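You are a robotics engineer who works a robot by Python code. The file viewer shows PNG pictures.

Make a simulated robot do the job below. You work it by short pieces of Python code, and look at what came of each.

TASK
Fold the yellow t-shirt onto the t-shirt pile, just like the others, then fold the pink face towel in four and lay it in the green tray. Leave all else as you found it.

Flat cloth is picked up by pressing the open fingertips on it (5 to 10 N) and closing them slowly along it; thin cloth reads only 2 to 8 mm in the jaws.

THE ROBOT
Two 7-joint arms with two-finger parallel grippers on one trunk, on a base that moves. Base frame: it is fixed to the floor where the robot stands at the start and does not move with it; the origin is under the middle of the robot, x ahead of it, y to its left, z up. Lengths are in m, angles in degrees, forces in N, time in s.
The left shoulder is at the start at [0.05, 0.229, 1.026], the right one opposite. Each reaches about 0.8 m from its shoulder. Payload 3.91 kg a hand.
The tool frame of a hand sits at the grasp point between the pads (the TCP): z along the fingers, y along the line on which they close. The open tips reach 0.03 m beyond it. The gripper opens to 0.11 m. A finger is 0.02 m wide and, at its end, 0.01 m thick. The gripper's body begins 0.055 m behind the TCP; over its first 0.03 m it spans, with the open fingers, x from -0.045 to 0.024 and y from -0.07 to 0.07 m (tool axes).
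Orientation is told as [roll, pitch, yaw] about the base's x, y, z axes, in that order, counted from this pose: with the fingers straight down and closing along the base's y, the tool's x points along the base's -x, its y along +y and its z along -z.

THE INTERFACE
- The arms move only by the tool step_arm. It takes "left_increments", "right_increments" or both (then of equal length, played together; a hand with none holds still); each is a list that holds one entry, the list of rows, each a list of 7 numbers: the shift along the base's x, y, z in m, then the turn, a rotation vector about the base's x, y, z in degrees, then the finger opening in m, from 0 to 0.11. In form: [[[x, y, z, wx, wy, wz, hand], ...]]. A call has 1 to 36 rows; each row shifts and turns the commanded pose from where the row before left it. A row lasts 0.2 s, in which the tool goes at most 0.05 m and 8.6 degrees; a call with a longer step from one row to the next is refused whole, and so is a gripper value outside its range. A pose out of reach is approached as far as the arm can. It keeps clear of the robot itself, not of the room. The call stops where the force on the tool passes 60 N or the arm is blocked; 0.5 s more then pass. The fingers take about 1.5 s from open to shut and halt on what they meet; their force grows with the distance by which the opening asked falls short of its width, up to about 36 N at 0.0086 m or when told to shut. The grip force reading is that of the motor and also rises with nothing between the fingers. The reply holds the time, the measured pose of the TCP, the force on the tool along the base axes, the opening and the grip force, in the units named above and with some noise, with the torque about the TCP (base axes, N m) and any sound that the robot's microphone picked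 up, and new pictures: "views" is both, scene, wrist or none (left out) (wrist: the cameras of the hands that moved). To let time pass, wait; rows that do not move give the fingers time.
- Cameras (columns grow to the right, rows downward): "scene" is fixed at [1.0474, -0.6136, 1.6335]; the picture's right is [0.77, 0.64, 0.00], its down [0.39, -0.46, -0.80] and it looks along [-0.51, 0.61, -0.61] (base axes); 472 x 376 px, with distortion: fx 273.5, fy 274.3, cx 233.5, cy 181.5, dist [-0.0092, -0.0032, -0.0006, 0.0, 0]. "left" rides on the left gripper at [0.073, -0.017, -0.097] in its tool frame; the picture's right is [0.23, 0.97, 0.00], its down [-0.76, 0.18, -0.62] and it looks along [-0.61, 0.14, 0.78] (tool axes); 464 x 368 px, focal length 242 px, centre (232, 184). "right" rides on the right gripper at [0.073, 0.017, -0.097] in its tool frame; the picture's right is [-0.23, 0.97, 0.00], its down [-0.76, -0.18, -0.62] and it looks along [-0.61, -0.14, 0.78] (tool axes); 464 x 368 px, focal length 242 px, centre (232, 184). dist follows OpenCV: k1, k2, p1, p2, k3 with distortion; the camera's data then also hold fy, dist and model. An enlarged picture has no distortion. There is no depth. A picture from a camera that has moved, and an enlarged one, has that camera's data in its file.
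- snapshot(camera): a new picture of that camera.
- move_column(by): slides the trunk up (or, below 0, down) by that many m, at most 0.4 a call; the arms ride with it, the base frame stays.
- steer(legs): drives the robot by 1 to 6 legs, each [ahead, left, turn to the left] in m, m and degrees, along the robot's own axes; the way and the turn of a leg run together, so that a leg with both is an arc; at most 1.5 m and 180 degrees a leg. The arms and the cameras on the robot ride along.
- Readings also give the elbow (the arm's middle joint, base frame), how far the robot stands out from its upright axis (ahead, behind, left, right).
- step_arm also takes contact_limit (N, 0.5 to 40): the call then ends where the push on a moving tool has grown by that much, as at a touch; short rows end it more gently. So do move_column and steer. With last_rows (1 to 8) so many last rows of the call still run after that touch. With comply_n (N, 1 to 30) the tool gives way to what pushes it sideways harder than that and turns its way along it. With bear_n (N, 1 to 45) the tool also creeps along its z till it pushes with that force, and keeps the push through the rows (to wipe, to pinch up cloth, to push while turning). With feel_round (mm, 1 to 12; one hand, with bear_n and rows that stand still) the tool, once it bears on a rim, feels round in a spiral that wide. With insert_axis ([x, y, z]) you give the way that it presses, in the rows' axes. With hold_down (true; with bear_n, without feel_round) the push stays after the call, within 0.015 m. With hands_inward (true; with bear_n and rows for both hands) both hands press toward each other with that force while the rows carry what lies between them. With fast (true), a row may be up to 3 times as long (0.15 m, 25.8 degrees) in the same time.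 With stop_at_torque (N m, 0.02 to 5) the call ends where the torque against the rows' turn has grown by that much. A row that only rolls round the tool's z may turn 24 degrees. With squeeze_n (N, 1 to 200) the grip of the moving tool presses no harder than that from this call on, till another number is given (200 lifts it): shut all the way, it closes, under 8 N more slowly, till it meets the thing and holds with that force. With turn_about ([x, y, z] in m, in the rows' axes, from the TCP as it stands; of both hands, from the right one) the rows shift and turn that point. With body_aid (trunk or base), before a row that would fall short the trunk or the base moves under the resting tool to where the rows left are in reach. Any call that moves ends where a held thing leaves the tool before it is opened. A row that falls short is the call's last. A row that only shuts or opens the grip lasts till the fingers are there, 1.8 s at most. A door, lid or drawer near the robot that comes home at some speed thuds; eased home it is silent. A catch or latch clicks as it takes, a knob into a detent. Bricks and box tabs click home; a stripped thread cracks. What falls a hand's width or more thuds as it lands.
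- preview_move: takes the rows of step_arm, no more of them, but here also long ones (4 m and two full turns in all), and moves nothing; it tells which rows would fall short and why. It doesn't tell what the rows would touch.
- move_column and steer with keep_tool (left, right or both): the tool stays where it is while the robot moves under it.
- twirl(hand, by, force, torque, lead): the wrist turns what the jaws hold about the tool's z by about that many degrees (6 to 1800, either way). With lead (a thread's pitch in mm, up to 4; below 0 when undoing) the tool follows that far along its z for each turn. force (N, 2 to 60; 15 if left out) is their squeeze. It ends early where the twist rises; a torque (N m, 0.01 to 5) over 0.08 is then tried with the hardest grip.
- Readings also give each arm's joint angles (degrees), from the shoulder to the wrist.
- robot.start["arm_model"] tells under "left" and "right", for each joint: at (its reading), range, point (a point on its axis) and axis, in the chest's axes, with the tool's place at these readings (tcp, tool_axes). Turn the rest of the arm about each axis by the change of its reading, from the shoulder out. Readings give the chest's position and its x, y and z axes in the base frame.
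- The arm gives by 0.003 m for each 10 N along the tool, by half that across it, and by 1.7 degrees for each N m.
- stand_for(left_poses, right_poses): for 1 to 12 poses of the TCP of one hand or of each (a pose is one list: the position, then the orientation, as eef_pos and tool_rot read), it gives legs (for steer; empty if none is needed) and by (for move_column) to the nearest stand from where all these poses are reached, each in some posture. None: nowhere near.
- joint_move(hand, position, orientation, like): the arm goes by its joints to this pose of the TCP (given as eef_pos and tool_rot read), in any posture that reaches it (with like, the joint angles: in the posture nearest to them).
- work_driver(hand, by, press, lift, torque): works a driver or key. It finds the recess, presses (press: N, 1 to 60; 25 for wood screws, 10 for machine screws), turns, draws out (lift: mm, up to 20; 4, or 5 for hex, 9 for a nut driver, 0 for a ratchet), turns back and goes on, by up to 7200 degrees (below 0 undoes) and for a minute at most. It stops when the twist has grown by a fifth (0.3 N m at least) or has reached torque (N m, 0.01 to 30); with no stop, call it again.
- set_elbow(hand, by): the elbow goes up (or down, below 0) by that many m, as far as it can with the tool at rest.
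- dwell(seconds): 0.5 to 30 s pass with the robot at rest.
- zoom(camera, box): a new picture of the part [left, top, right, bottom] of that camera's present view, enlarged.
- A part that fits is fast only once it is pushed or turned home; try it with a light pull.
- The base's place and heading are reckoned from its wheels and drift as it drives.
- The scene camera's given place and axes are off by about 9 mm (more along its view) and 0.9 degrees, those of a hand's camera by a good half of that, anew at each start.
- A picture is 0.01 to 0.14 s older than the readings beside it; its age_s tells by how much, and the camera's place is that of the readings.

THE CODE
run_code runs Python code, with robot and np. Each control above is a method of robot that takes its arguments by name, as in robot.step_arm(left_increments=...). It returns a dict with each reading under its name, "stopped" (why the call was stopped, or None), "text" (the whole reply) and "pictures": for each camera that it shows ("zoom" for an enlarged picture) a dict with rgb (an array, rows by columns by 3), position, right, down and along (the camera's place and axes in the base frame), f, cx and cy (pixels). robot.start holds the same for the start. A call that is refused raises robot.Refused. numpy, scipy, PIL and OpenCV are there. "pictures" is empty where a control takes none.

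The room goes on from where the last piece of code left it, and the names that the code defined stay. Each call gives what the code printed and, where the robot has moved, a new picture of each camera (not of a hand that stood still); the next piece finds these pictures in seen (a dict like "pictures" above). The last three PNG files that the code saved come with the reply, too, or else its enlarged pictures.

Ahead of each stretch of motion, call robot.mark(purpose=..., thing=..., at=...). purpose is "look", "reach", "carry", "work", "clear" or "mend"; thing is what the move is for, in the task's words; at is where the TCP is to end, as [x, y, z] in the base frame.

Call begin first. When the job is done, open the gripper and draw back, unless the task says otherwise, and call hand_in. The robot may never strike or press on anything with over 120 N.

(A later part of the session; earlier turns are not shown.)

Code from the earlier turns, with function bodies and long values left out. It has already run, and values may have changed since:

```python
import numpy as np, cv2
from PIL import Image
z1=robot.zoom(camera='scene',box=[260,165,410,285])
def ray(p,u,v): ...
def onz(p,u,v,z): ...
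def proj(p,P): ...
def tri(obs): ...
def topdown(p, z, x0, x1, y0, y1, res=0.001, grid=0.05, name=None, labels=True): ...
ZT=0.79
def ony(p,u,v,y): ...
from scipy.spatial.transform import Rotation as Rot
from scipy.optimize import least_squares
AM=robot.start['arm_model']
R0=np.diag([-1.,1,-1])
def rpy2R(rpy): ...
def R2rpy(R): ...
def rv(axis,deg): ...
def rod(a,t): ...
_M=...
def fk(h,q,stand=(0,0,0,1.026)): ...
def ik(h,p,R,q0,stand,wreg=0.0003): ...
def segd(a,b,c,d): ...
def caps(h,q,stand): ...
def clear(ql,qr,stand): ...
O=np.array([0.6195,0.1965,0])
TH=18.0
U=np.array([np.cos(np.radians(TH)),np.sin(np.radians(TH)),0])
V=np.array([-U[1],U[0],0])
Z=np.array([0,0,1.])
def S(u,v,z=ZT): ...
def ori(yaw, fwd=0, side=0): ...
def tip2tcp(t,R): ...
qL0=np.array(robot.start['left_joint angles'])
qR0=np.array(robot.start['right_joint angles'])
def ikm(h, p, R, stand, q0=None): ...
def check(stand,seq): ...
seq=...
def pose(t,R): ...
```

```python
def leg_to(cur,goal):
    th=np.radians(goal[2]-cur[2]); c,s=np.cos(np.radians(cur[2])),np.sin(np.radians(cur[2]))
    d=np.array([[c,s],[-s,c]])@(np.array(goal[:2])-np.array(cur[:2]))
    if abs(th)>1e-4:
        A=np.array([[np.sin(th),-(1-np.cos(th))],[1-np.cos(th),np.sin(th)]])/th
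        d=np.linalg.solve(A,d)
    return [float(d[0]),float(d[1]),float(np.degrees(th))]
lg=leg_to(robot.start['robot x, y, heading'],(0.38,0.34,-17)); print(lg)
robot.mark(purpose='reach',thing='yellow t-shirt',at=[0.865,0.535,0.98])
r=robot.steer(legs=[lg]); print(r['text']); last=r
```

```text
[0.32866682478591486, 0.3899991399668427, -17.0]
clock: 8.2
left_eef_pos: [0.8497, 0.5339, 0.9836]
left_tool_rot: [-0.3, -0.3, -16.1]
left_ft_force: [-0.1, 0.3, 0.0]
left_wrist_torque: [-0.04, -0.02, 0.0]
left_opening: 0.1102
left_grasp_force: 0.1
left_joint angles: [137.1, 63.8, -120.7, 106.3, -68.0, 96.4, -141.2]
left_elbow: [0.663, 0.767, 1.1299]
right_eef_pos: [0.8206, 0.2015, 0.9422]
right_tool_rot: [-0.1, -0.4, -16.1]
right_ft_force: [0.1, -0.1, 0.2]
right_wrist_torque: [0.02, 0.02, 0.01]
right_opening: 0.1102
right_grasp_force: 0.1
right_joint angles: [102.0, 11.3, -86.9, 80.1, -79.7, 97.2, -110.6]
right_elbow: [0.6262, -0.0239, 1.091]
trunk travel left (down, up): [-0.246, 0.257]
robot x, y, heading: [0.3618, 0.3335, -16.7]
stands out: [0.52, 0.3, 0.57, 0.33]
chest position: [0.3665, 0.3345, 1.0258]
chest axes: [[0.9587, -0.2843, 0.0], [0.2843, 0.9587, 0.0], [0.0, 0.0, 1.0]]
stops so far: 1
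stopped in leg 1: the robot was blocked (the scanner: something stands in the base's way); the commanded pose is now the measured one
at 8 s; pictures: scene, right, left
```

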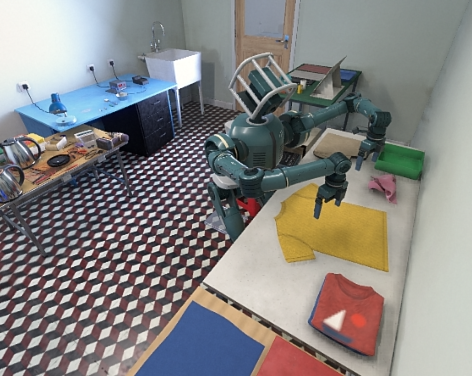

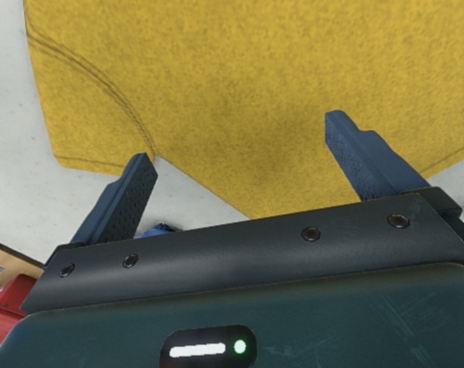

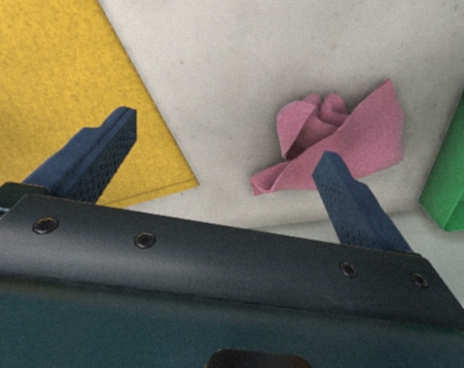

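```python
pl=seen['left'];pr=seen['right']
topdown(pl,ZT+0.003,0.72,1.15,0.2,0.95,res=0.0008,name='a.png')
topdown(pr,ZT+0.003,0.68,1.15,-0.1,0.55,res=0.0008,name='b.png')
print('hem L',onz(pl,199,183,ZT+.003), tri([(pl,199,183),(z1['pictures']['zoom'],397,147)]))
print('armpit R',onz(pr,157,156,ZT+.003), tri([(pr,157,156),(z1['pictures']['zoom'],166,267)]))
print('sleeve R',onz(pr,57,167,ZT+.003), tri([(pr,57,167),(z1['pictures']['zoom'],85,304)]))
def standof(r):
    c=r['chest position']; a=np.array(r['chest axes'])[0]
    return (c[0],c[1],float(np.degrees(np.arctan2(a[1],a[0]))),c[2])
st=standof(last); print(st)
seq=[(S(.43,.135),ori(18,10),S(.135,.22),ori(18,0)),
     (S(.43,.04),ori(18,25,30),S(.135,-.04),ori(18,0,30)),
     (S(.43,-.135),ori(10,36,0),S(.135,-.22),ori(18,10))]
check(st,seq)
```

```text
hem L [1.0019251  0.47491065 0.793     ] (array([0.99857757, 0.47842784, 0.8032521 ]), [0.00410597769538199, 0.0041059776953816345])
armpit R [0.84686763 0.08413457 0.793     ] (array([0.84771804, 0.08804161, 0.79782076]), [0.0027801243234413893, 0.0027801243234413524])
sleeve R [ 0.79862602 -0.03470965  0.793     ] (array([ 0.80052238, -0.0235547 ,  0.80183379]), [0.003694997828812313, 0.0036949978288120695])
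(0.3665, 0.3345, -16.517586943477806, 1.0258)
L [ 110.   41. -125.   84.  -82.   68. -107.] 0.000 22 R [  86.  -21.  -90.   84.  -94.   91. -109.] 0.000 2 clr 0.071 0.071 elb z 1.10 1.01
L [ 100.    4. -131.   52.  -88.   88. -108.] 0.000 16 R [  77.   30.  -81.   93.  -74.   79. -154.] 0.000 18 clr 0.116 0.212 elb z 1.07 0.97
L [  93.   -5. -119.   38. -100.   64. -102.] 0.000 18 R [  94.   41.  -99.   96.  -91.   74. -159.] 0.000 13 clr 0.120 0.184 elb z 1.03 1.04
at 8 s; pictures: a.png, b.png
```

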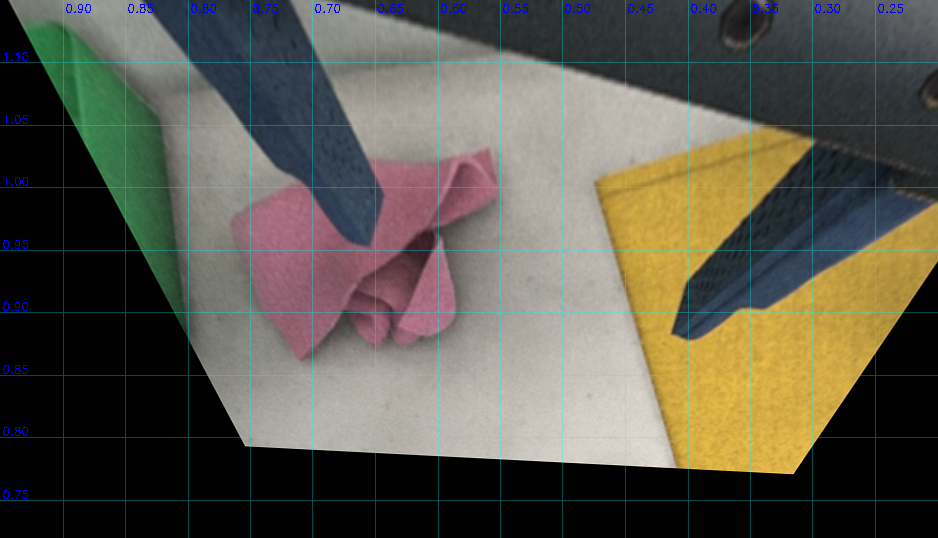

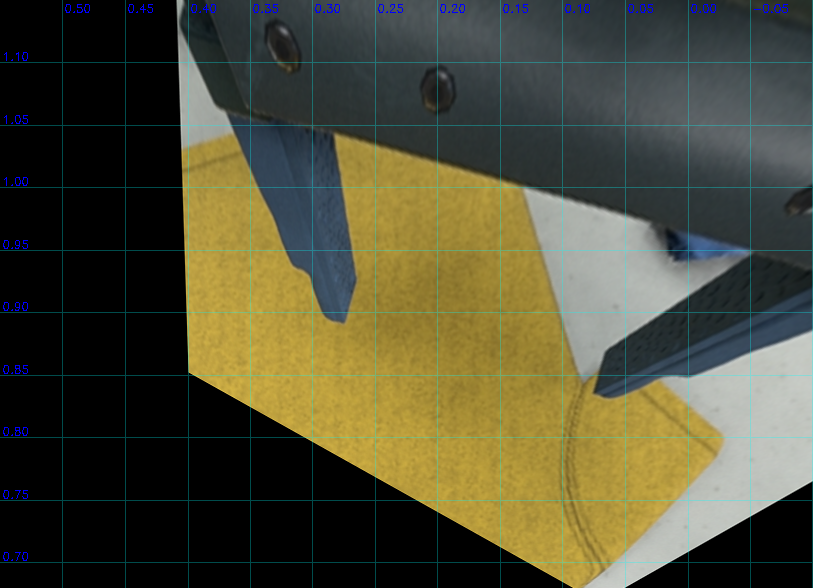

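```python
from scipy.interpolate import PchipInterpolator, CubicSpline
from scipy.spatial.transform import Slerp
OPEN={'left':0.11,'right':0.11}
def cur(h):
    R=rpy2R(last[h+'_tool_rot']); p=np.array(last[h+'_eef_pos']); return p+0.03*R[:,2],R
def tip(h): return cur(h)[0]
def mkpath(h,wps,ts=None,start=None):
    t0,Rs0=cur(h) if start is None else start
    P=[t0];Rs=[Rs0];G=[OPEN[h]]
    for w in wps:
        P.append(np.array(w[0],float) if w[0] is not None else P[-1]); Rs.append(w[1] if len(w)>1 and w[1] is not None else Rs[-1]); G.append(w[2] if len(w)>2 and w[2] is not None else G[-1])
    P=np.array(P)
    if ts is None:
        d=np.array([max(np.linalg.norm(P[i+1]-P[i]),np.linalg.norm(Rot.from_matrix(Rs[i+1]@Rs[i].T).as_rotvec())*0.25,0.004) for i in range(len(P)-1)])
        ts=np.r_[0,np.cumsum(d)]/d.sum()
    sp=PchipInterpolator(ts,P); sl=Slerp(ts,Rot.from_matrix(np.array(Rs)))
    return lambda s:(sp(s),sl(np.clip(s,0,1)).as_matrix(),float(np.interp(s,ts,G)))
def ease(n,e=0.6):
    s=np.linspace(0,1,n+1); return (1-e)*s+e*(s*s*(3-2*s))
def rows_of(f,n,e=0.6):
    ss=ease(n,e); out=[]; t,R,g=f(0.); p=tip2tcp(t,R)
    for s in ss[1:]:
        t2,R2,g=f(s); p2=tip2tcp(t2,R2)
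        out.append([float(a) for a in np.r_[p2-p,np.degrees(Rot.from_matrix(R2@R.T).as_rotvec()),min(0.11,max(0,g))]]); p,R=p2,R2
    return out
def plan(left=None,right=None,v=0.04,w=7.0,ts=None,nmin=2,e=0.6):
    fs={h:(wp if callable(wp) else mkpath(h,wp,ts)) for h,wp in (('left',left),('right',right)) if wp is not None}
    for n in range(nmin,300):
        rows={h:rows_of(f,n,e) for h,f in fs.items()}
        if all(np.linalg.norm(np.array(r)[:,:3],axis=1).max()<=v and np.linalg.norm(np.array(r)[:,3:6],axis=1).max()<=w for r in rows.values()): break
    return rows
def show(r):
    for h in ('left','right'):
        t,R=cur(h)
        print(h,'tip',t.round(4),'rot',r[h+'_tool_rot'],'F',r[h+'_ft_force'],'open',r[h+'_opening'],'grip',r[h+'_grasp_force'],'q',np.round(r[h+'_joint angles']).astype(int).tolist(),'elb',np.round(r[h+'_elbow'],2).tolist())
    extra=[l for l in r['text'].split('\n') if not any(l.startswith(k) for k in ('left_','right_','trunk','robot x','stands','chest axes'))]
    print(extra)
def run(rows,quiet=False,**kw):
    global last
    n=len(next(iter(rows.values())))
    for i in range(0,n,36):
        a={h+'_increments':[r[i:i+36]] for h,r in rows.items()}
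        last=robot.step_arm(**a,**kw)
        for h,r in rows.items(): OPEN[h]=r[i:i+36][-1][6]
        if last['stopped']: break
    if not quiet: show(last)
    return last
def prev(rows):
    n=len(next(iter(rows.values())))
    r=robot.preview_move(**{h+'_increments':[x[:36]] for h,x in rows.items()}); print('rows',n,'preview:',r['text']); return r
def mark(purpose,thing,t,R=None):
    p=np.array(t,float)+[0,0,0.03] if R is None else tip2tcp(np.array(t,float),R)
    robot.mark(purpose=purpose,thing=thing,at=[round(float(a),3) for a in p])
ZT=0.797
O=np.array([0.619,0.185,0])
RL=ori(18,12); RR=ori(18,2)
rows=plan(left=[(S(.43,.14,ZT+.045),RL,0.045)],right=[(S(.135,.225,ZT+.045),RR,0.045)])
prev(rows)
```

```text
rows 10 preview: every row is in reach
at 8 s; pictures: scene
```

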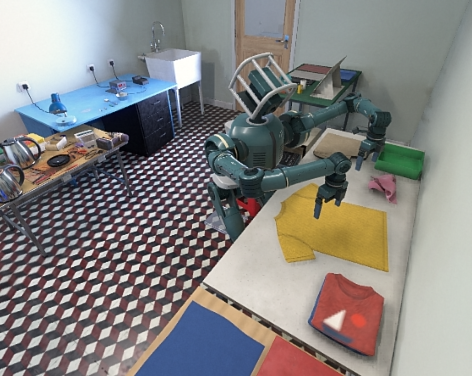

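```python
mark('reach','yellow t-shirt',S(.43,.14,ZT+.045),RL)
run(rows,views='both')
pl=last['pictures']['left'];pr=last['pictures']['right']
def marks(im,pts,x1,y1,res,col=(255,0,0)):
    for p in pts: cv2.drawMarker(im,(int(round((y1-p[1])/res)),int(round((x1-p[0])/res))),col,cv2.MARKER_CROSS,12,1)
    return im
a=topdown(pl,ZT,0.87,1.07,0.34,0.56,res=0.0004,grid=0.02); marks(a,[tip('left')],1.07,0.56,0.0004)
b=topdown(pr,ZT,0.58,0.78,0.32,0.54,res=0.0004,grid=0.02); marks(b,[tip('right')],0.78,0.54,0.0004)
Image.fromarray(np.hstack([a,b])).save('a.png')
```

```text
left tip [0.9847 0.4506 0.8422] rot [0.1, -12.0, 17.8] F [-0.5, -0.3, 0.2] open 0.045 grip 0.1 q [116, 41, -125, 86, -80, 72, -106] elb [0.75, 0.66, 1.12]
right tip [0.6773 0.441  0.8421] rot [-0.1, -2.0, 18.2] F [0.0, 0.0, 0.4] open 0.045 grip 0.0 q [98, -20, -89, 88, -85, 88, -107] elb [0.66, 0.14, 1.06]
['clock: 10.7', "left joints allow a turn about the tool's z of: [60.0, -280.0]", "right joints allow a turn about the tool's z of: [280.0, -60.0]", 'chest position: [0.3665, 0.3345, 1.0257]', 'stops so far: 1']
at 11 s; pictures: scene, right, left, a.png
```

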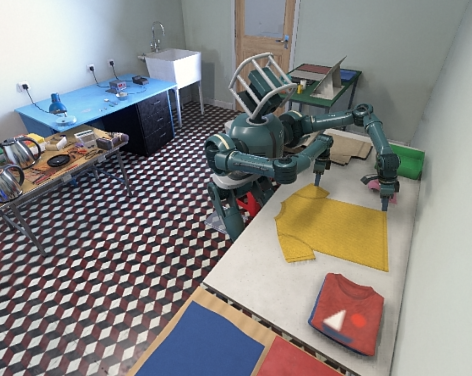

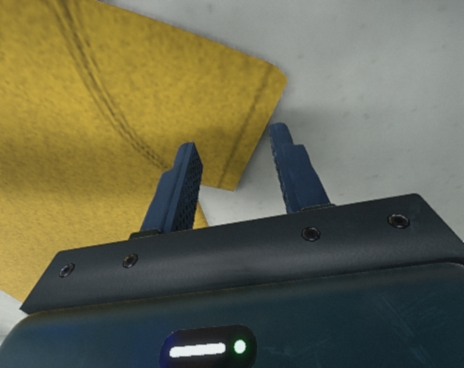

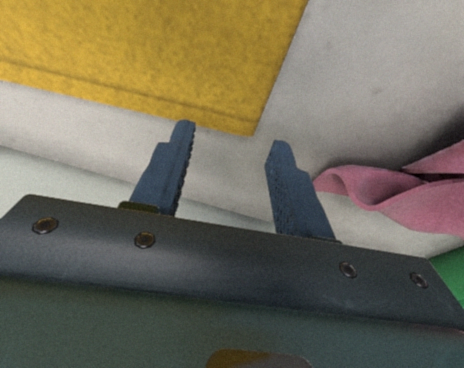

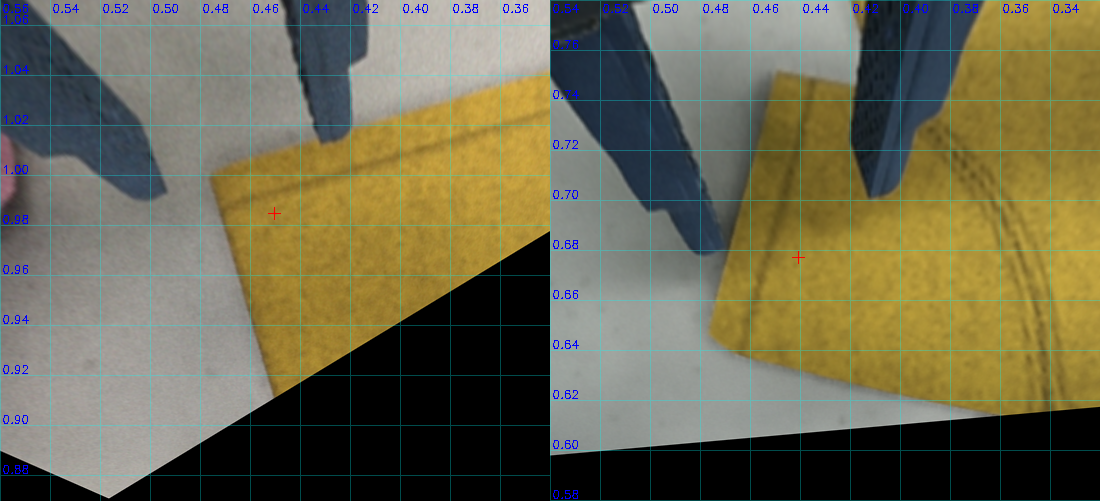

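```python
def setframe(o,th):
    global O,TH,U,V
    O=np.array([o[0],o[1],0.]);TH=th
    U=np.array([np.cos(np.radians(TH)),np.sin(np.radians(TH)),0]); V=np.array([-U[1],U[0],0])
def uv(p): d=np.array([p[0],p[1],0])-O; return np.array([d@U,d@V]).round(4)
setframe((0.6134,0.1874),16.8)
RL=ori(17,8); RR=ori(17,0)
mark('reach','yellow t-shirt',S(.434,.1375,ZT),RL)
rows=plan(left=[(S(.433,.1375,ZT+.008),RL,0.045)],right=[(S(.132,.2275,ZT+.008),RR,0.045)],v=0.012)
run(rows,contact_limit=6,views='none')
def still(h,n,g=None): return [[0,0,0,0,0,0,OPEN[h] if g is None else g] for _ in range(n)]
run({'left':still('left',5),'right':still('right',5)},bear_n=7,views='both')
```

```text
left tip [0.9878 0.4449 0.8045] rot [0.2, -8.1, 17.4] F [0.0, -0.3, 0.2] open 0.045 grip 0.2 q [111, 39, -124, 81, -78, 70, -109] elb [0.76, 0.65, 1.1]
right tip [0.6753 0.4432 0.8053] rot [0.2, -0.2, 17.1] F [0.3, -0.1, 0.6] open 0.045 grip 0.1 q [94, -21, -93, 86, -86, 86, -107] elb [0.66, 0.14, 1.04]
['clock: 12.6', "left joints allow a turn about the tool's z of: [60.0, -280.0]", "right joints allow a turn about the tool's z of: [280.0, -60.0]", 'chest position: [0.3665, 0.3345, 1.0257]', 'stops so far: 1']
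left tip [0.9893 0.4441 0.8003] rot [-0.3, -8.3, 17.3] F [-1.3, 0.1, 6.4] open 0.045 grip 0.0 q [110, 39, -124, 81, -78, 69, -110] elb [0.76, 0.65, 1.1]
right tip [0.6752 0.4435 0.8039] rot [0.1, -0.1, 16.7] F [0.8, -0.3, 7.7] open 0.045 grip 0.1 q [94, -21, -93, 86, -86, 86, -106] elb [0.66, 0.14, 1.04]
['clock: 13.8', "left joints allow a turn about the tool's z of: [60.0, -280.0]", "right joints allow a turn about the tool's z of: [280.0, -60.0]", 'chest position: [0.3658, 0.334, 1.0258]', 'stops so far: 1']
at 14 s; pictures: scene, right, left
```

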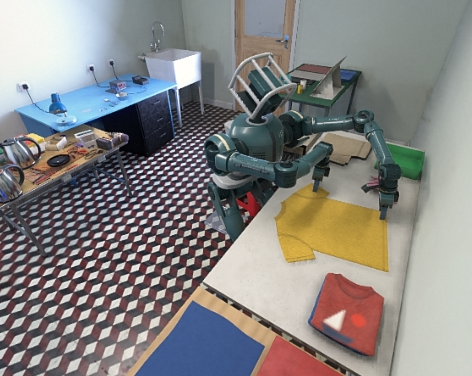

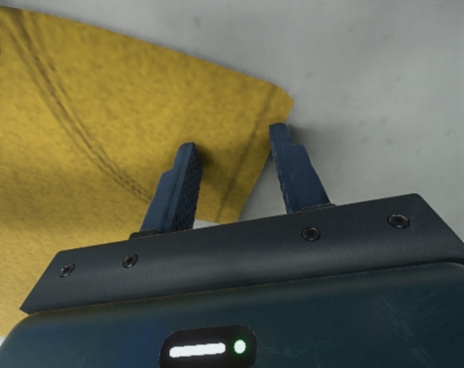

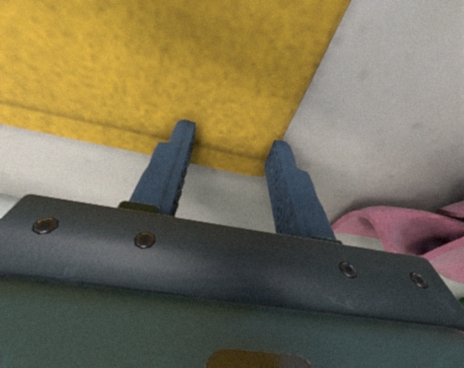

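```python
def pinch_rows(g0,shiftdir,frac=0.45,step=0.005,hold=3):
    n=int(round(g0/step)); rows=[]
    for i in range(n):
        d=np.array(shiftdir,float)*g0*frac/n
        rows.append([float(d[0]),float(d[1]),float(d[2]),0,0,0,max(0.,g0*(1-(i+1)/n))])
    return rows+[[0,0,0,0,0,0,0.0] for _ in range(hold)]
mark('work','yellow t-shirt',tip('left')-0.02*V,RL)
run({'left':pinch_rows(0.045,-V),'right':pinch_rows(0.045,-V)},bear_n=7,views='both')
def zoomtips(name='a.png',hands=('left','right'),box=(130,60,340,230)):
    ims=[robot.zoom(camera=h,box=list(box))['pictures']['zoom']['rgb'] for h in hands]
    Image.fromarray(np.hstack(ims)).save(name)
zoomtips()
```

```text
left tip [0.9958 0.4256 0.8001] rot [-0.4, -8.4, 17.1] F [-1.8, 1.6, 8.7] open 0.0036 grip 36.2 q [109, 36, -123, 77, -78, 70, -110] elb [0.77, 0.63, 1.1]
right tip [0.6802 0.4246 0.8039] rot [0.5, -0.2, 16.8] F [-0.2, 1.2, 6.6] open 0.0032 grip 36.2 q [94, -17, -93, 89, -86, 85, -107] elb [0.66, 0.12, 1.04]
['clock: 16.4', "left joints allow a turn about the tool's z of: [60.0, -280.0]", "right joints allow a turn about the tool's z of: [280.0, -60.0]", 'chest position: [0.3657, 0.3342, 1.0257]', 'stops so far: 1']
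at 16 s; pictures: scene, right, left, a.png
```

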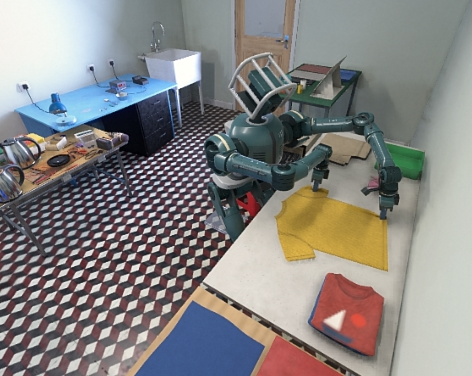

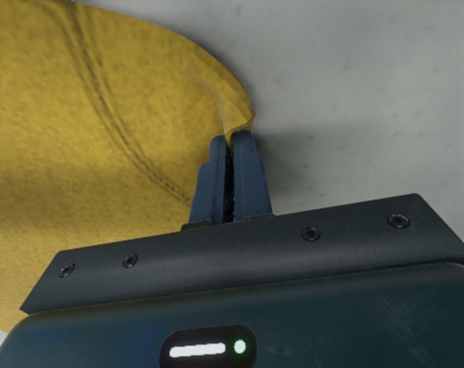

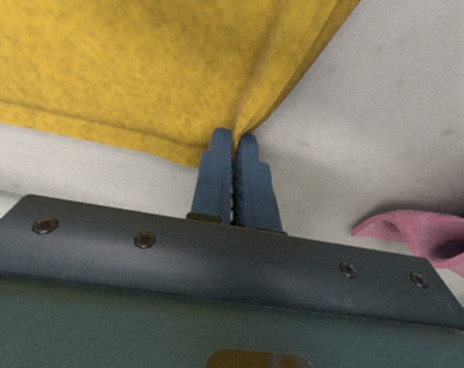

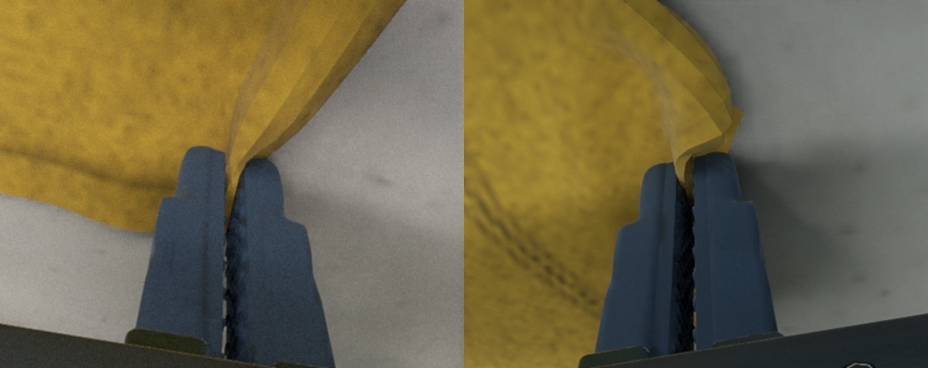

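```python
def arc(h,u1,v1,z1,apex,ori0,ori1,s0=0.,s1=1.,start=None):
    t0=tip(h) if start is None else start; u0,v0=uv(t0); z0=t0[2]
    def f(s):
        s=s0+(s1-s0)*s; c=(1-np.cos(np.pi*s))/2
        o=np.array(ori0)+(np.array(ori1)-np.array(ori0))*s
        return S(u0+(u1-u0)*c,v0+(v1-v0)*c,z0+(z1-z0)*c+apex*np.sin(np.pi*s)),ori(*o),0.0
    return f
ZT=0.80
print(uv(tip('left')),uv(tip('right')))
TL0,TR0=tip('left'),tip('right')
fa=lambda s0,s1:dict(left=arc('left',.435,.060,ZT+.020,.028,(17,8,0),(17,18,32),s0,s1,TL0),right=arc('right',.1325,-.026,ZT+.022,.092,(17,0,0),(17,0,35),s0,s1,TR0))
rows=plan(**fa(0,1),v=0.028); prev(rows)
st=standof(last)
check(st,[(fa(0,1)['left'](s)[0],fa(0,1)['left'](s)[1],fa(0,1)['right'](s)[0],fa(0,1)['right'](s)[1]) for s in (0.5,1)])
```

```text
[0.4349 0.1175] [0.1325 0.2077]
rows 18 preview: every row is in reach
L [ 110.   19. -125.   64.  -78.   85. -111.] 0.000 22 R [  94.   11.  -78.  100.  -74.   87. -123.] 0.000 28 clr 0.121 0.105 elb z 1.11 1.05
L [ 101.    2. -130.   43.  -82.   94. -117.] 0.000 17 R [  77.   32.  -76.   96.  -70.   81. -152.] 0.000 20 clr 0.138 0.205 elb z 1.07 0.97
at 16 s; pictures: scene
```

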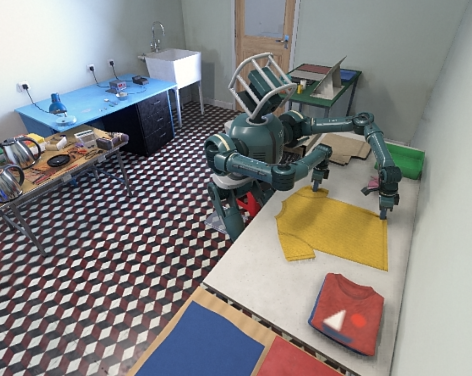

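```python
mark('work','yellow t-shirt',fa(0,1)['left'](1)[0],ori(17,18,32))
run(plan(**fa(0,0.6),v=0.026,e=0.3),views='both')
def zs_(box=(265,165,400,280),name='a.png',k=2):
    q=robot.zoom(camera='scene',box=list(box))['pictures']['zoom']
    if name: Image.fromarray(cv2.resize(q['rgb'],None,fx=k,fy=k,interpolation=cv2.INTER_CUBIC)).save(name)
    return q
q=zs_()
```

```text
left tip [1.0063 0.3889 0.8353] rot [19.6, -13.2, 12.6] F [-0.7, -0.2, 0.3] open 0.0036 grip 36.4 q [108, 16, -126, 60, -79, 87, -111] elb [0.78, 0.52, 1.11]
right tip [0.7256 0.2769 0.9009] rot [20.9, 0.2, 16.6] F [0.1, 0.1, -0.1] open 0.0032 grip 36.0 q [90, 18, -76, 101, -74, 88, -128] elb [0.62, -0.06, 1.03]
['clock: 19.1', "left joints allow a turn about the tool's z of: [60.0, -280.0]", "right joints allow a turn about the tool's z of: [360.0, -40.0]", 'chest position: [0.3665, 0.3344, 1.0257]', 'stops so far: 1']
at 19 s; pictures: scene, right, left, a.png
```

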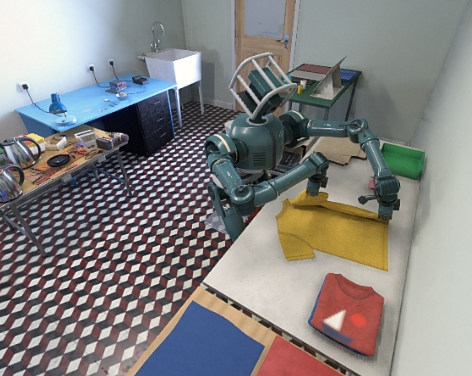

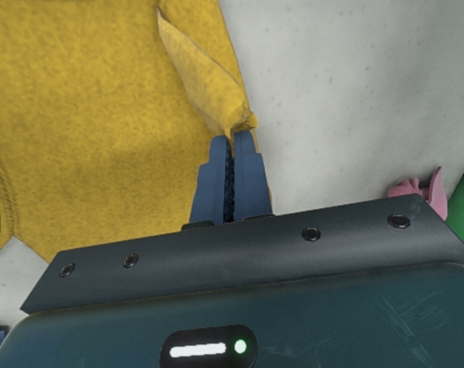

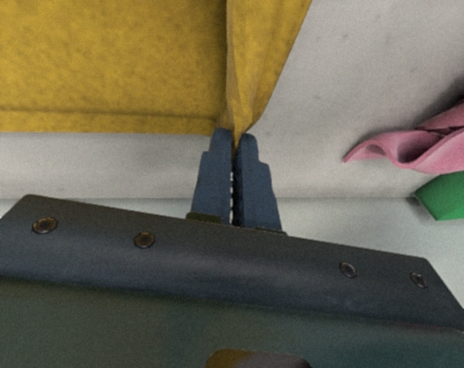

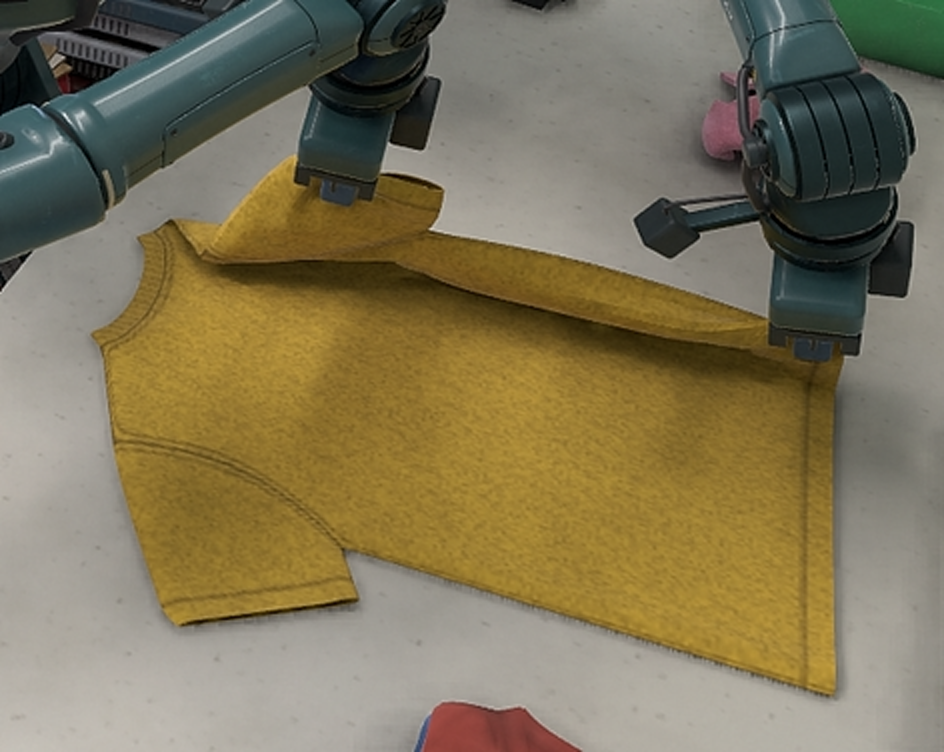

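```python
run(plan(**fa(0.6,1.0),v=0.024,e=0.5),views='both')
q=zs_()
topdown(q,ZT+0.003,0.55,1.15,-0.08,0.52,res=0.0008,name='b.png')
```

```text
left tip [1.0118 0.3699 0.815 ] rot [33.0, -15.5, 7.5] F [-0.8, -0.5, 0.5] open 0.0036 grip 36.3 q [100, 3, -127, 44, -85, 95, -116] elb [0.77, 0.45, 1.07]
right tip [0.7493 0.1998 0.819 ] rot [35.0, 0.0, 16.8] F [0.8, 0.5, 0.2] open 0.0032 grip 36.0 q [74, 32, -73, 96, -72, 82, -152] elb [0.56, -0.12, 0.96]
['clock: 21.2', "left joints allow a turn about the tool's z of: [50.0, -290.0]", "right joints allow a turn about the tool's z of: [360.0, -20.0]", 'chest position: [0.3665, 0.3345, 1.026]', 'stops so far: 1']
at 21 s; pictures: scene, right, left, a.png, b.png
```

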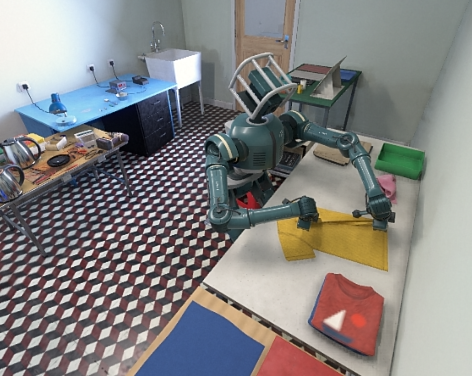

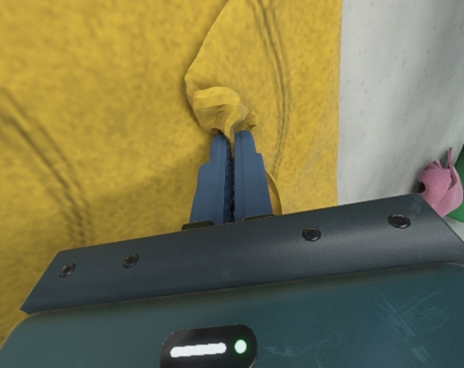

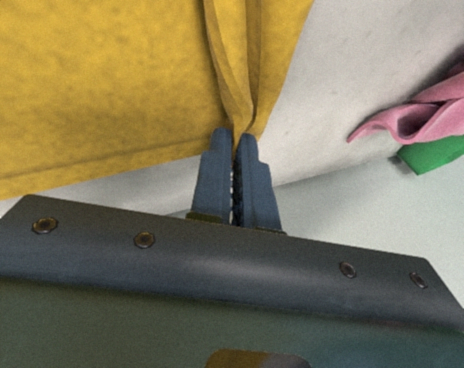

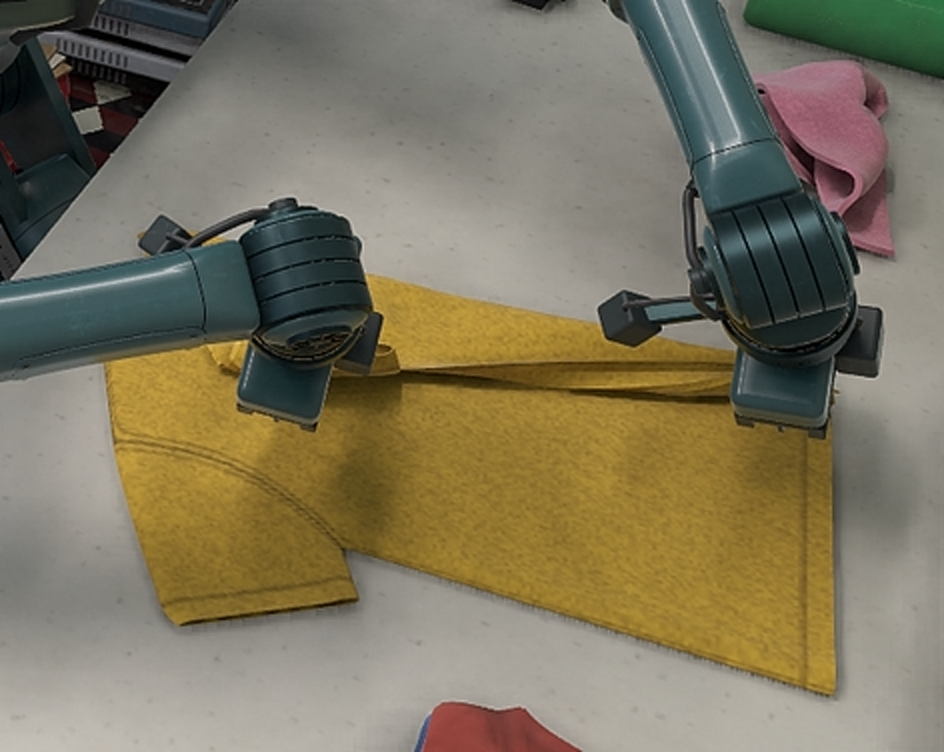

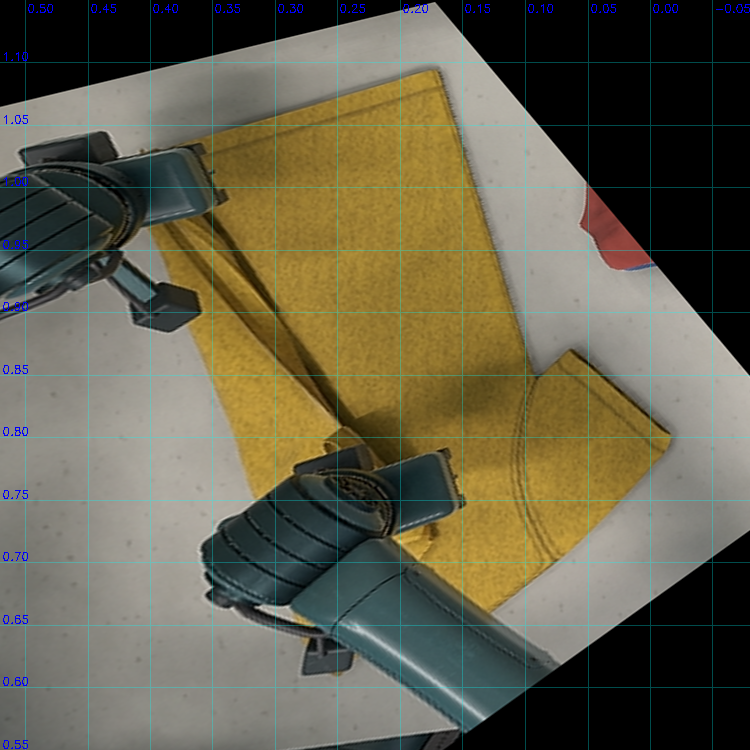

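```python
mark('clear','yellow t-shirt',S(.435,.055,ZT+.02))
rows=plan(left=[(S(.435,.058,ZT+.020),ori(17,20,24),0.02),(S(.435,.055,ZT+.020),ori(17,22,10),0.04)],right=[(S(.1325,-.028,ZT+.023),ori(17,0,26),0.02),(S(.1325,-.031,ZT+.023),ori(17,0,10),0.04)],ts=np.array([0,.5,1]),w=5,nmin=6,e=0.2)
run(rows,views='both')
q=zs_()
zoomtips('b.png',box=(100,0,370,230))
```

```text
left tip [1.0146 0.366  0.8205] rot [10.6, -21.5, 12.9] F [0.0, 0.3, 0.3] open 0.04 grip 0.1 q [108, 20, -123, 71, -88, 77, -100] elb [0.78, 0.54, 1.11]
right tip [0.749 0.196 0.823] rot [10.2, 0.1, 17.1] F [0.0, -0.1, -0.2] open 0.04 grip 0.1 q [86, 25, -82, 102, -85, 90, -137] elb [0.6, -0.09, 1.01]
['clock: 23.1', "left joints allow a turn about the tool's z of: [70.0, -270.0]", "right joints allow a turn about the tool's z of: [310.0, -30.0]", 'chest position: [0.3666, 0.3341, 1.0247]', 'stops so far: 1']
at 23 s; pictures: scene, right, left, a.png, b.png
```

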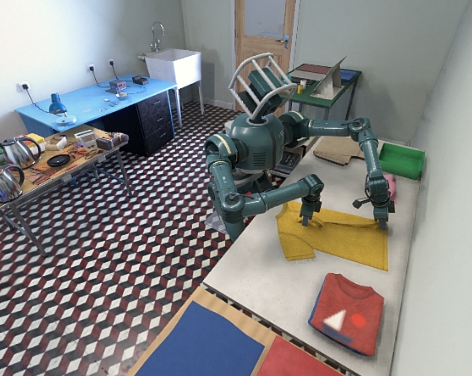

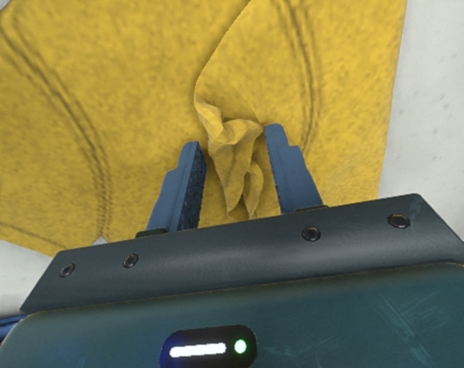

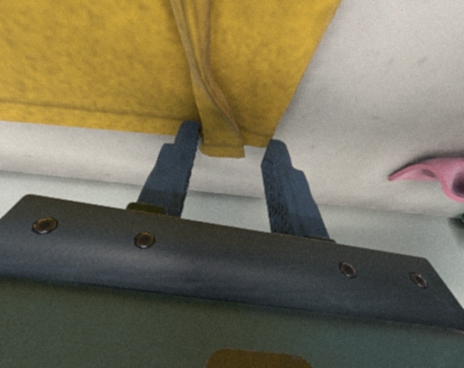

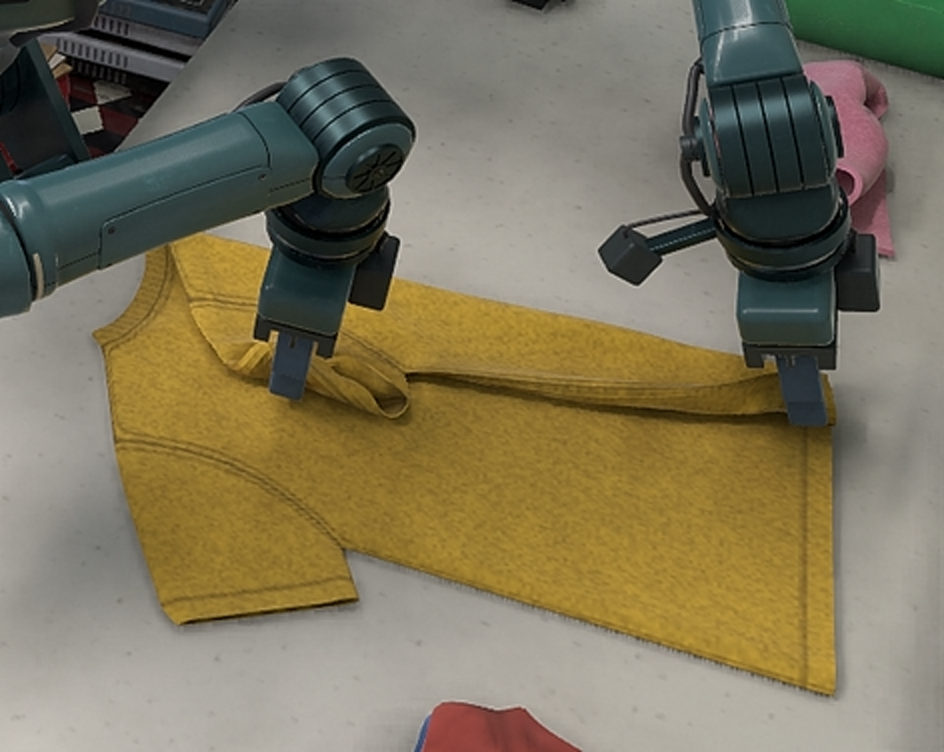

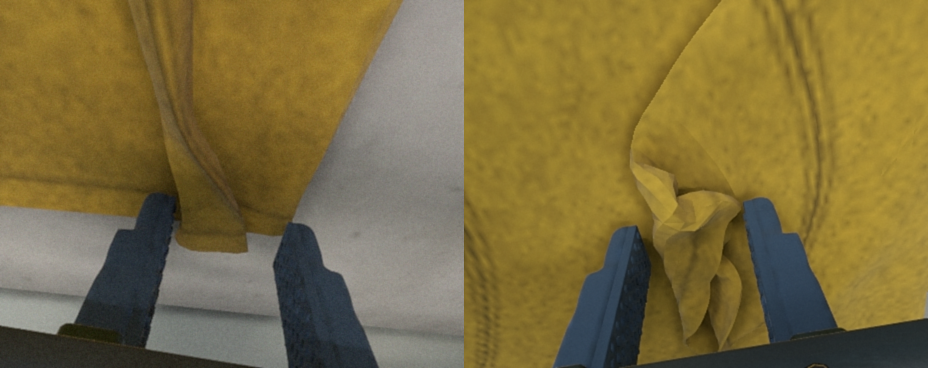

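```python
mark('work','yellow t-shirt',S(.435,-.02,ZT+.012))
rows=plan(left=[(S(.435,.048,ZT+.012),ori(17,24,0),0.04),(S(.435,-.005,ZT+.012),ori(17,26,-4),0.04)],right=[(S(.1325,-.037,ZT+.015),ori(17,0,0),0.04),(S(.1325,-.09,ZT+.015),ori(17,0,-4),0.04)],ts=np.array([0,.3,1]),v=0.008,w=5,e=0.2)
run(rows,views='both')
q=zs_()
zoomtips('b.png',box=(100,0,370,230))
```

```text
left tip [1.0303 0.3086 0.8106] rot [-4.0, -25.7, 18.8] F [-0.5, 0.3, -0.1] open 0.04 grip 0.1 q [105, 19, -120, 71, -94, 66, -90] elb [0.78, 0.54, 1.09]
right tip [0.7662 0.1391 0.8152] rot [-3.9, 0.1, 17.0] F [-0.2, 0.0, 0.0] open 0.04 grip 0.0 q [90, 26, -88, 102, -93, 95, -138] elb [0.59, -0.09, 1.02]
['clock: 26.0', "left joints allow a turn about the tool's z of: [80.0, -260.0]", "right joints allow a turn about the tool's z of: [310.0, -30.0]", 'chest position: [0.3667, 0.3341, 1.0247]', 'stops so far: 1']
at 26 s; pictures: scene, right, left, a.png, b.png
```

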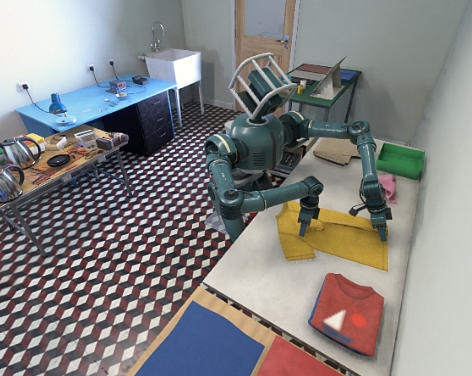

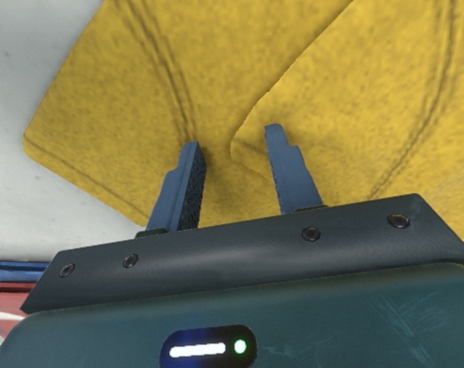

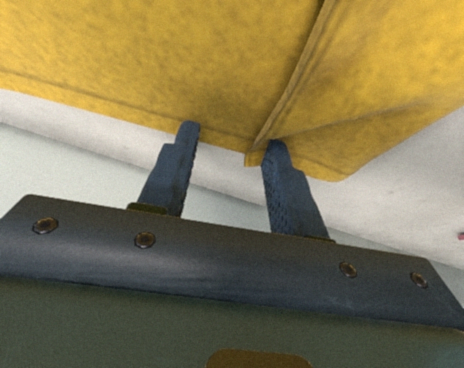

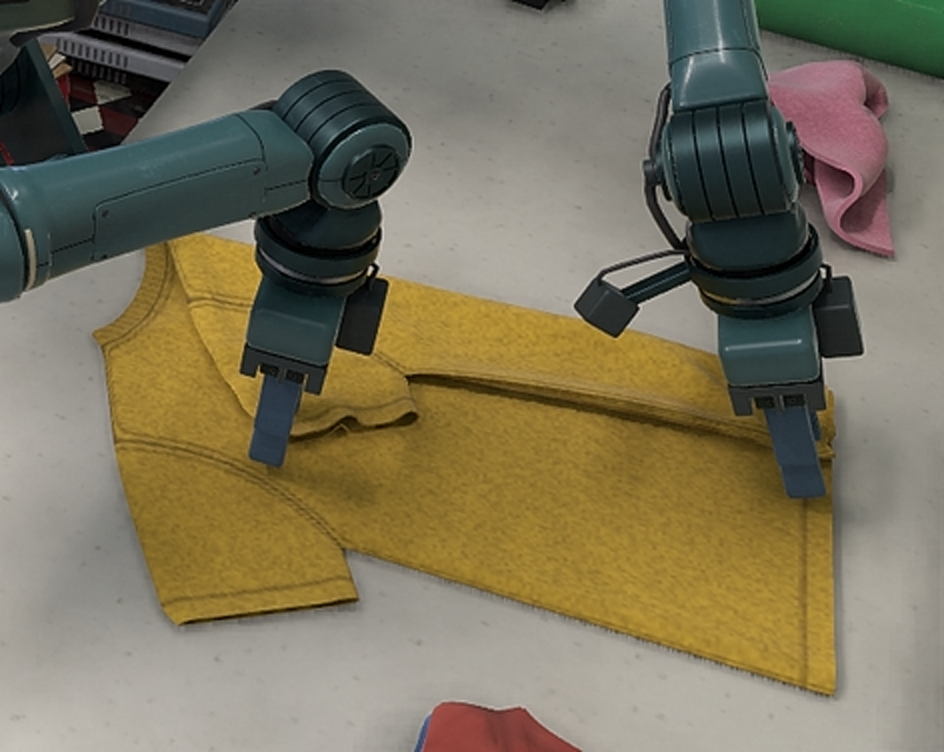

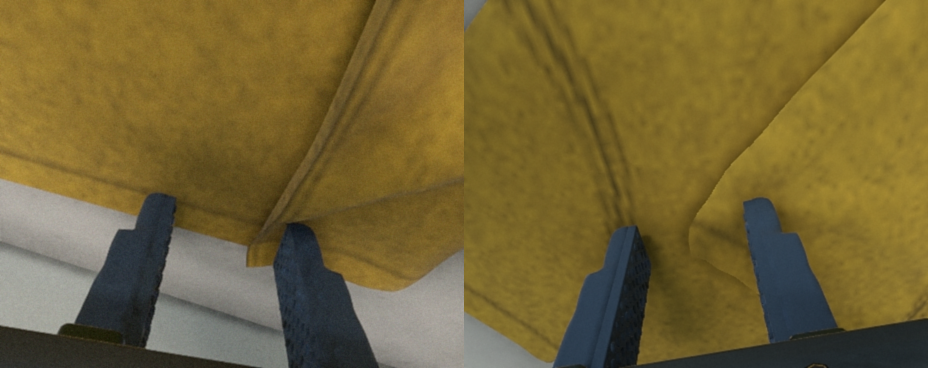

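```python
st=standof(last)
for o in [(17,30),(12,28),(12,32)]:
    check(st,[(S(.435,-.1375,ZT),ori(*o),S(.132,-.2275,ZT),ori(17,5))])
RL=ori(13,31);RR=ori(17,5)
rows=plan(left=[(S(.435,-.03,ZT+.012),ori(17,26,-4),0.04),(S(.435,-.08,ZT+.035),None,0.045),(S(.435,-.1375,ZT+.04),RL,0.045)],right=[(S(.1325,-.115,ZT+.017),ori(17,0,-4),0.04),(S(.1325,-.17,ZT+.04),None,0.045),(S(.132,-.2275,ZT+.04),RR,0.045)],ts=np.array([0,.35,.68,1]),v=0.02,e=0.3)
prev(rows)
```

```text
L [  87.  -18.  -95.    8. -114.   71. -115.] 0.007 5 R [  92.   42.  -94.   93.  -90.   83. -162.] 0.000 10 clr 0.127 0.137 elb z 1.01 1.03
L [  87.  -17.  -95.    8. -110.   70. -122.] 0.005 6 R [  92.   42.  -94.   93.  -90.   83. -162.] 0.000 10 clr 0.135 0.140 elb z 1.01 1.03
L [  87.  -17. -101.   11. -109.   69. -117.] 0.000 6 R [  92.   42.  -94.   93.  -90.   83. -162.] 0.000 10 clr 0.127 0.142 elb z 1.01 1.03
rows 12 preview: left hand would fall short: row 12 (row 12: the arm is stretched; short by 0.004 m and 0.0 degrees; no clear posture reaches the last pose from here; it does with the base 0.1 m ahead and 0.0 to the left; it does with the tool turned by [-25.0, -6.0, -16.0] degrees about the base axes; with body_aid the robot looks for a place from which the rows are in reach)
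at 26 s; pictures: scene
```

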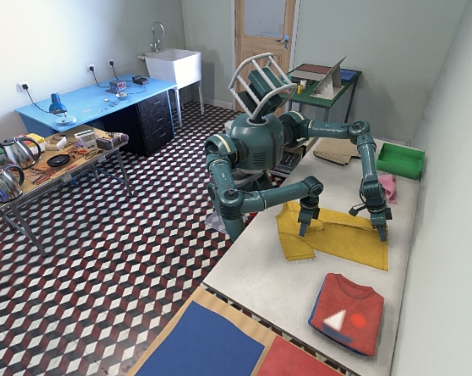

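```python
RL=ori(8,36);RR=ori(17,5)
check(st,[(S(.433,-.14,ZT+.003),RL,S(.132,-.2275,ZT),RR)])
rows=plan(left=[(S(.435,-.03,ZT+.012),ori(17,27,-4),0.04),(S(.435,-.08,ZT+.03),ori(12,32,0),0.04),(S(.433,-.14,ZT+.035),RL,0.04)],right=[(S(.1325,-.115,ZT+.017),ori(17,0,-4),0.04),(S(.1325,-.17,ZT+.035),None,0.04),(S(.132,-.23,ZT+.035),RR,0.04)],ts=np.array([0,.35,.68,1]),v=0.02,e=0.3)
r=prev(rows)
if 'every row' in r['text']:
    mark('reach','yellow t-shirt',S(.433,-.14,ZT+.035),RL)
    run(rows,views='both')
    pl=last['pictures']['left'];pr=last['pictures']['right']
    a=topdown(pl,ZT+.002,0.96,1.16,0.08,0.30,res=0.0004,grid=0.02); marks(a,[tip('left')],1.16,0.30,0.0004)
    b=topdown(pr,ZT+.002,0.72,0.92,-0.07,0.15,res=0.0004,grid=0.02); marks(b,[tip('right')],0.92,0.15,0.0004)
    Image.fromarray(np.hstack([a,b])).save('b.png')
    q=zs_()
    topdown(q,ZT+0.003,0.55,1.15,-0.08,0.52,res=0.0008,name='c.png')
```

```text
L [  92.   -9. -113.   31. -103.   66. -107.] 0.000 14 R [  92.   42.  -94.   93.  -90.   83. -162.] 0.000 10 clr 0.120 0.172 elb z 1.03 1.03
rows 12 preview: every row is in reach
left tip [1.0697 0.1784 0.8361] rot [-0.3, -36.4, 8.5] F [-0.4, 0.5, -0.2] open 0.04 grip 0.1 q [97, -9, -118, 32, -96, 66, -107] elb [0.75, 0.39, 1.05]
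right tip [0.8062 0.0059 0.8349] rot [-0.3, -5.2, 16.9] F [-0.3, 0.1, -0.1] open 0.04 grip 0.0 q [90, 42, -84, 93, -92, 91, -162] elb [0.53, -0.15, 1.02]
['clock: 28.9', "left joints allow a turn about the tool's z of: [60.0, -280.0]", "right joints allow a turn about the tool's z of: [330.0, -10.0]", 'chest position: [0.3666, 0.3342, 1.0247]', 'stops so far: 1']
Traceback (most recent call last):
  File "code23", line 12, in <module>
    Image.fromarray(np.hstack([a,b])).save('b.png')
                    ~~~~~~~~~^^^^^^^
ValueError: all the input array dimensions except for the concatenation axis must match exactly, but along dimension 0, the array at index 0 has size 500 and the array at index 1 has size 501
at 29 s; pictures: scene, right, left
```

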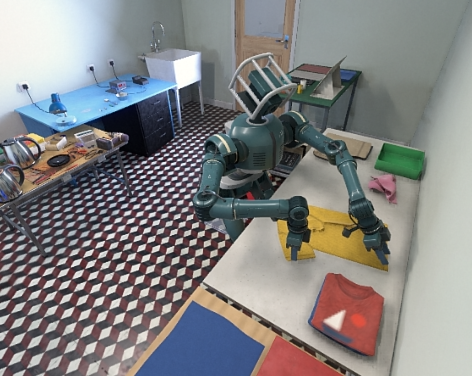

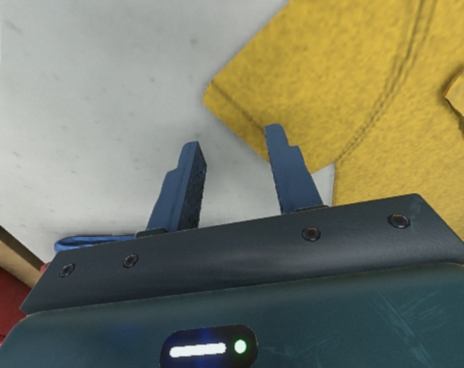

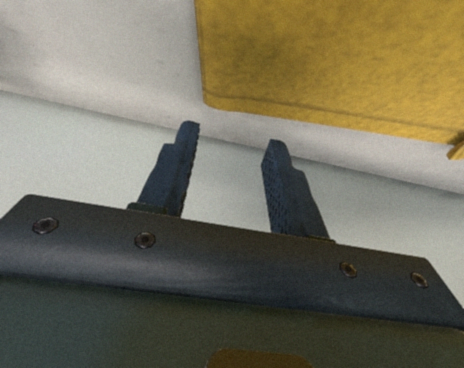

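```python
def hcat(ims):
    h=min(i.shape[0] for i in ims); return np.hstack([i[:h] for i in ims])
a=topdown(pl,ZT+.002,0.96,1.16,0.08,0.30,res=0.0004,grid=0.02); marks(a,[tip('left')],1.16,0.30,0.0004)
b=topdown(pr,ZT+.002,0.72,0.92,-0.07,0.15,res=0.0004,grid=0.02); marks(b,[tip('right')],0.92,0.15,0.0004)
Image.fromarray(hcat([a,b])).save('b.png')
q=zs_()
topdown(q,ZT+0.003,0.55,1.15,-0.08,0.52,res=0.0008,name='c.png')
print(uv(onz(pl,205,105,ZT+.002)),uv(onz(pl,196,0,ZT+.002)),uv(onz(pr,202,99,ZT+.002)),uv(onz(pr,334,163,ZT+.002)))
```

```text
[ 0.4445 -0.1632] [ 0.3725 -0.1616] [ 0.1112 -0.2439] [ 0.1878 -0.1558]
at 29 s; pictures: b.png, a.png, c.png
```

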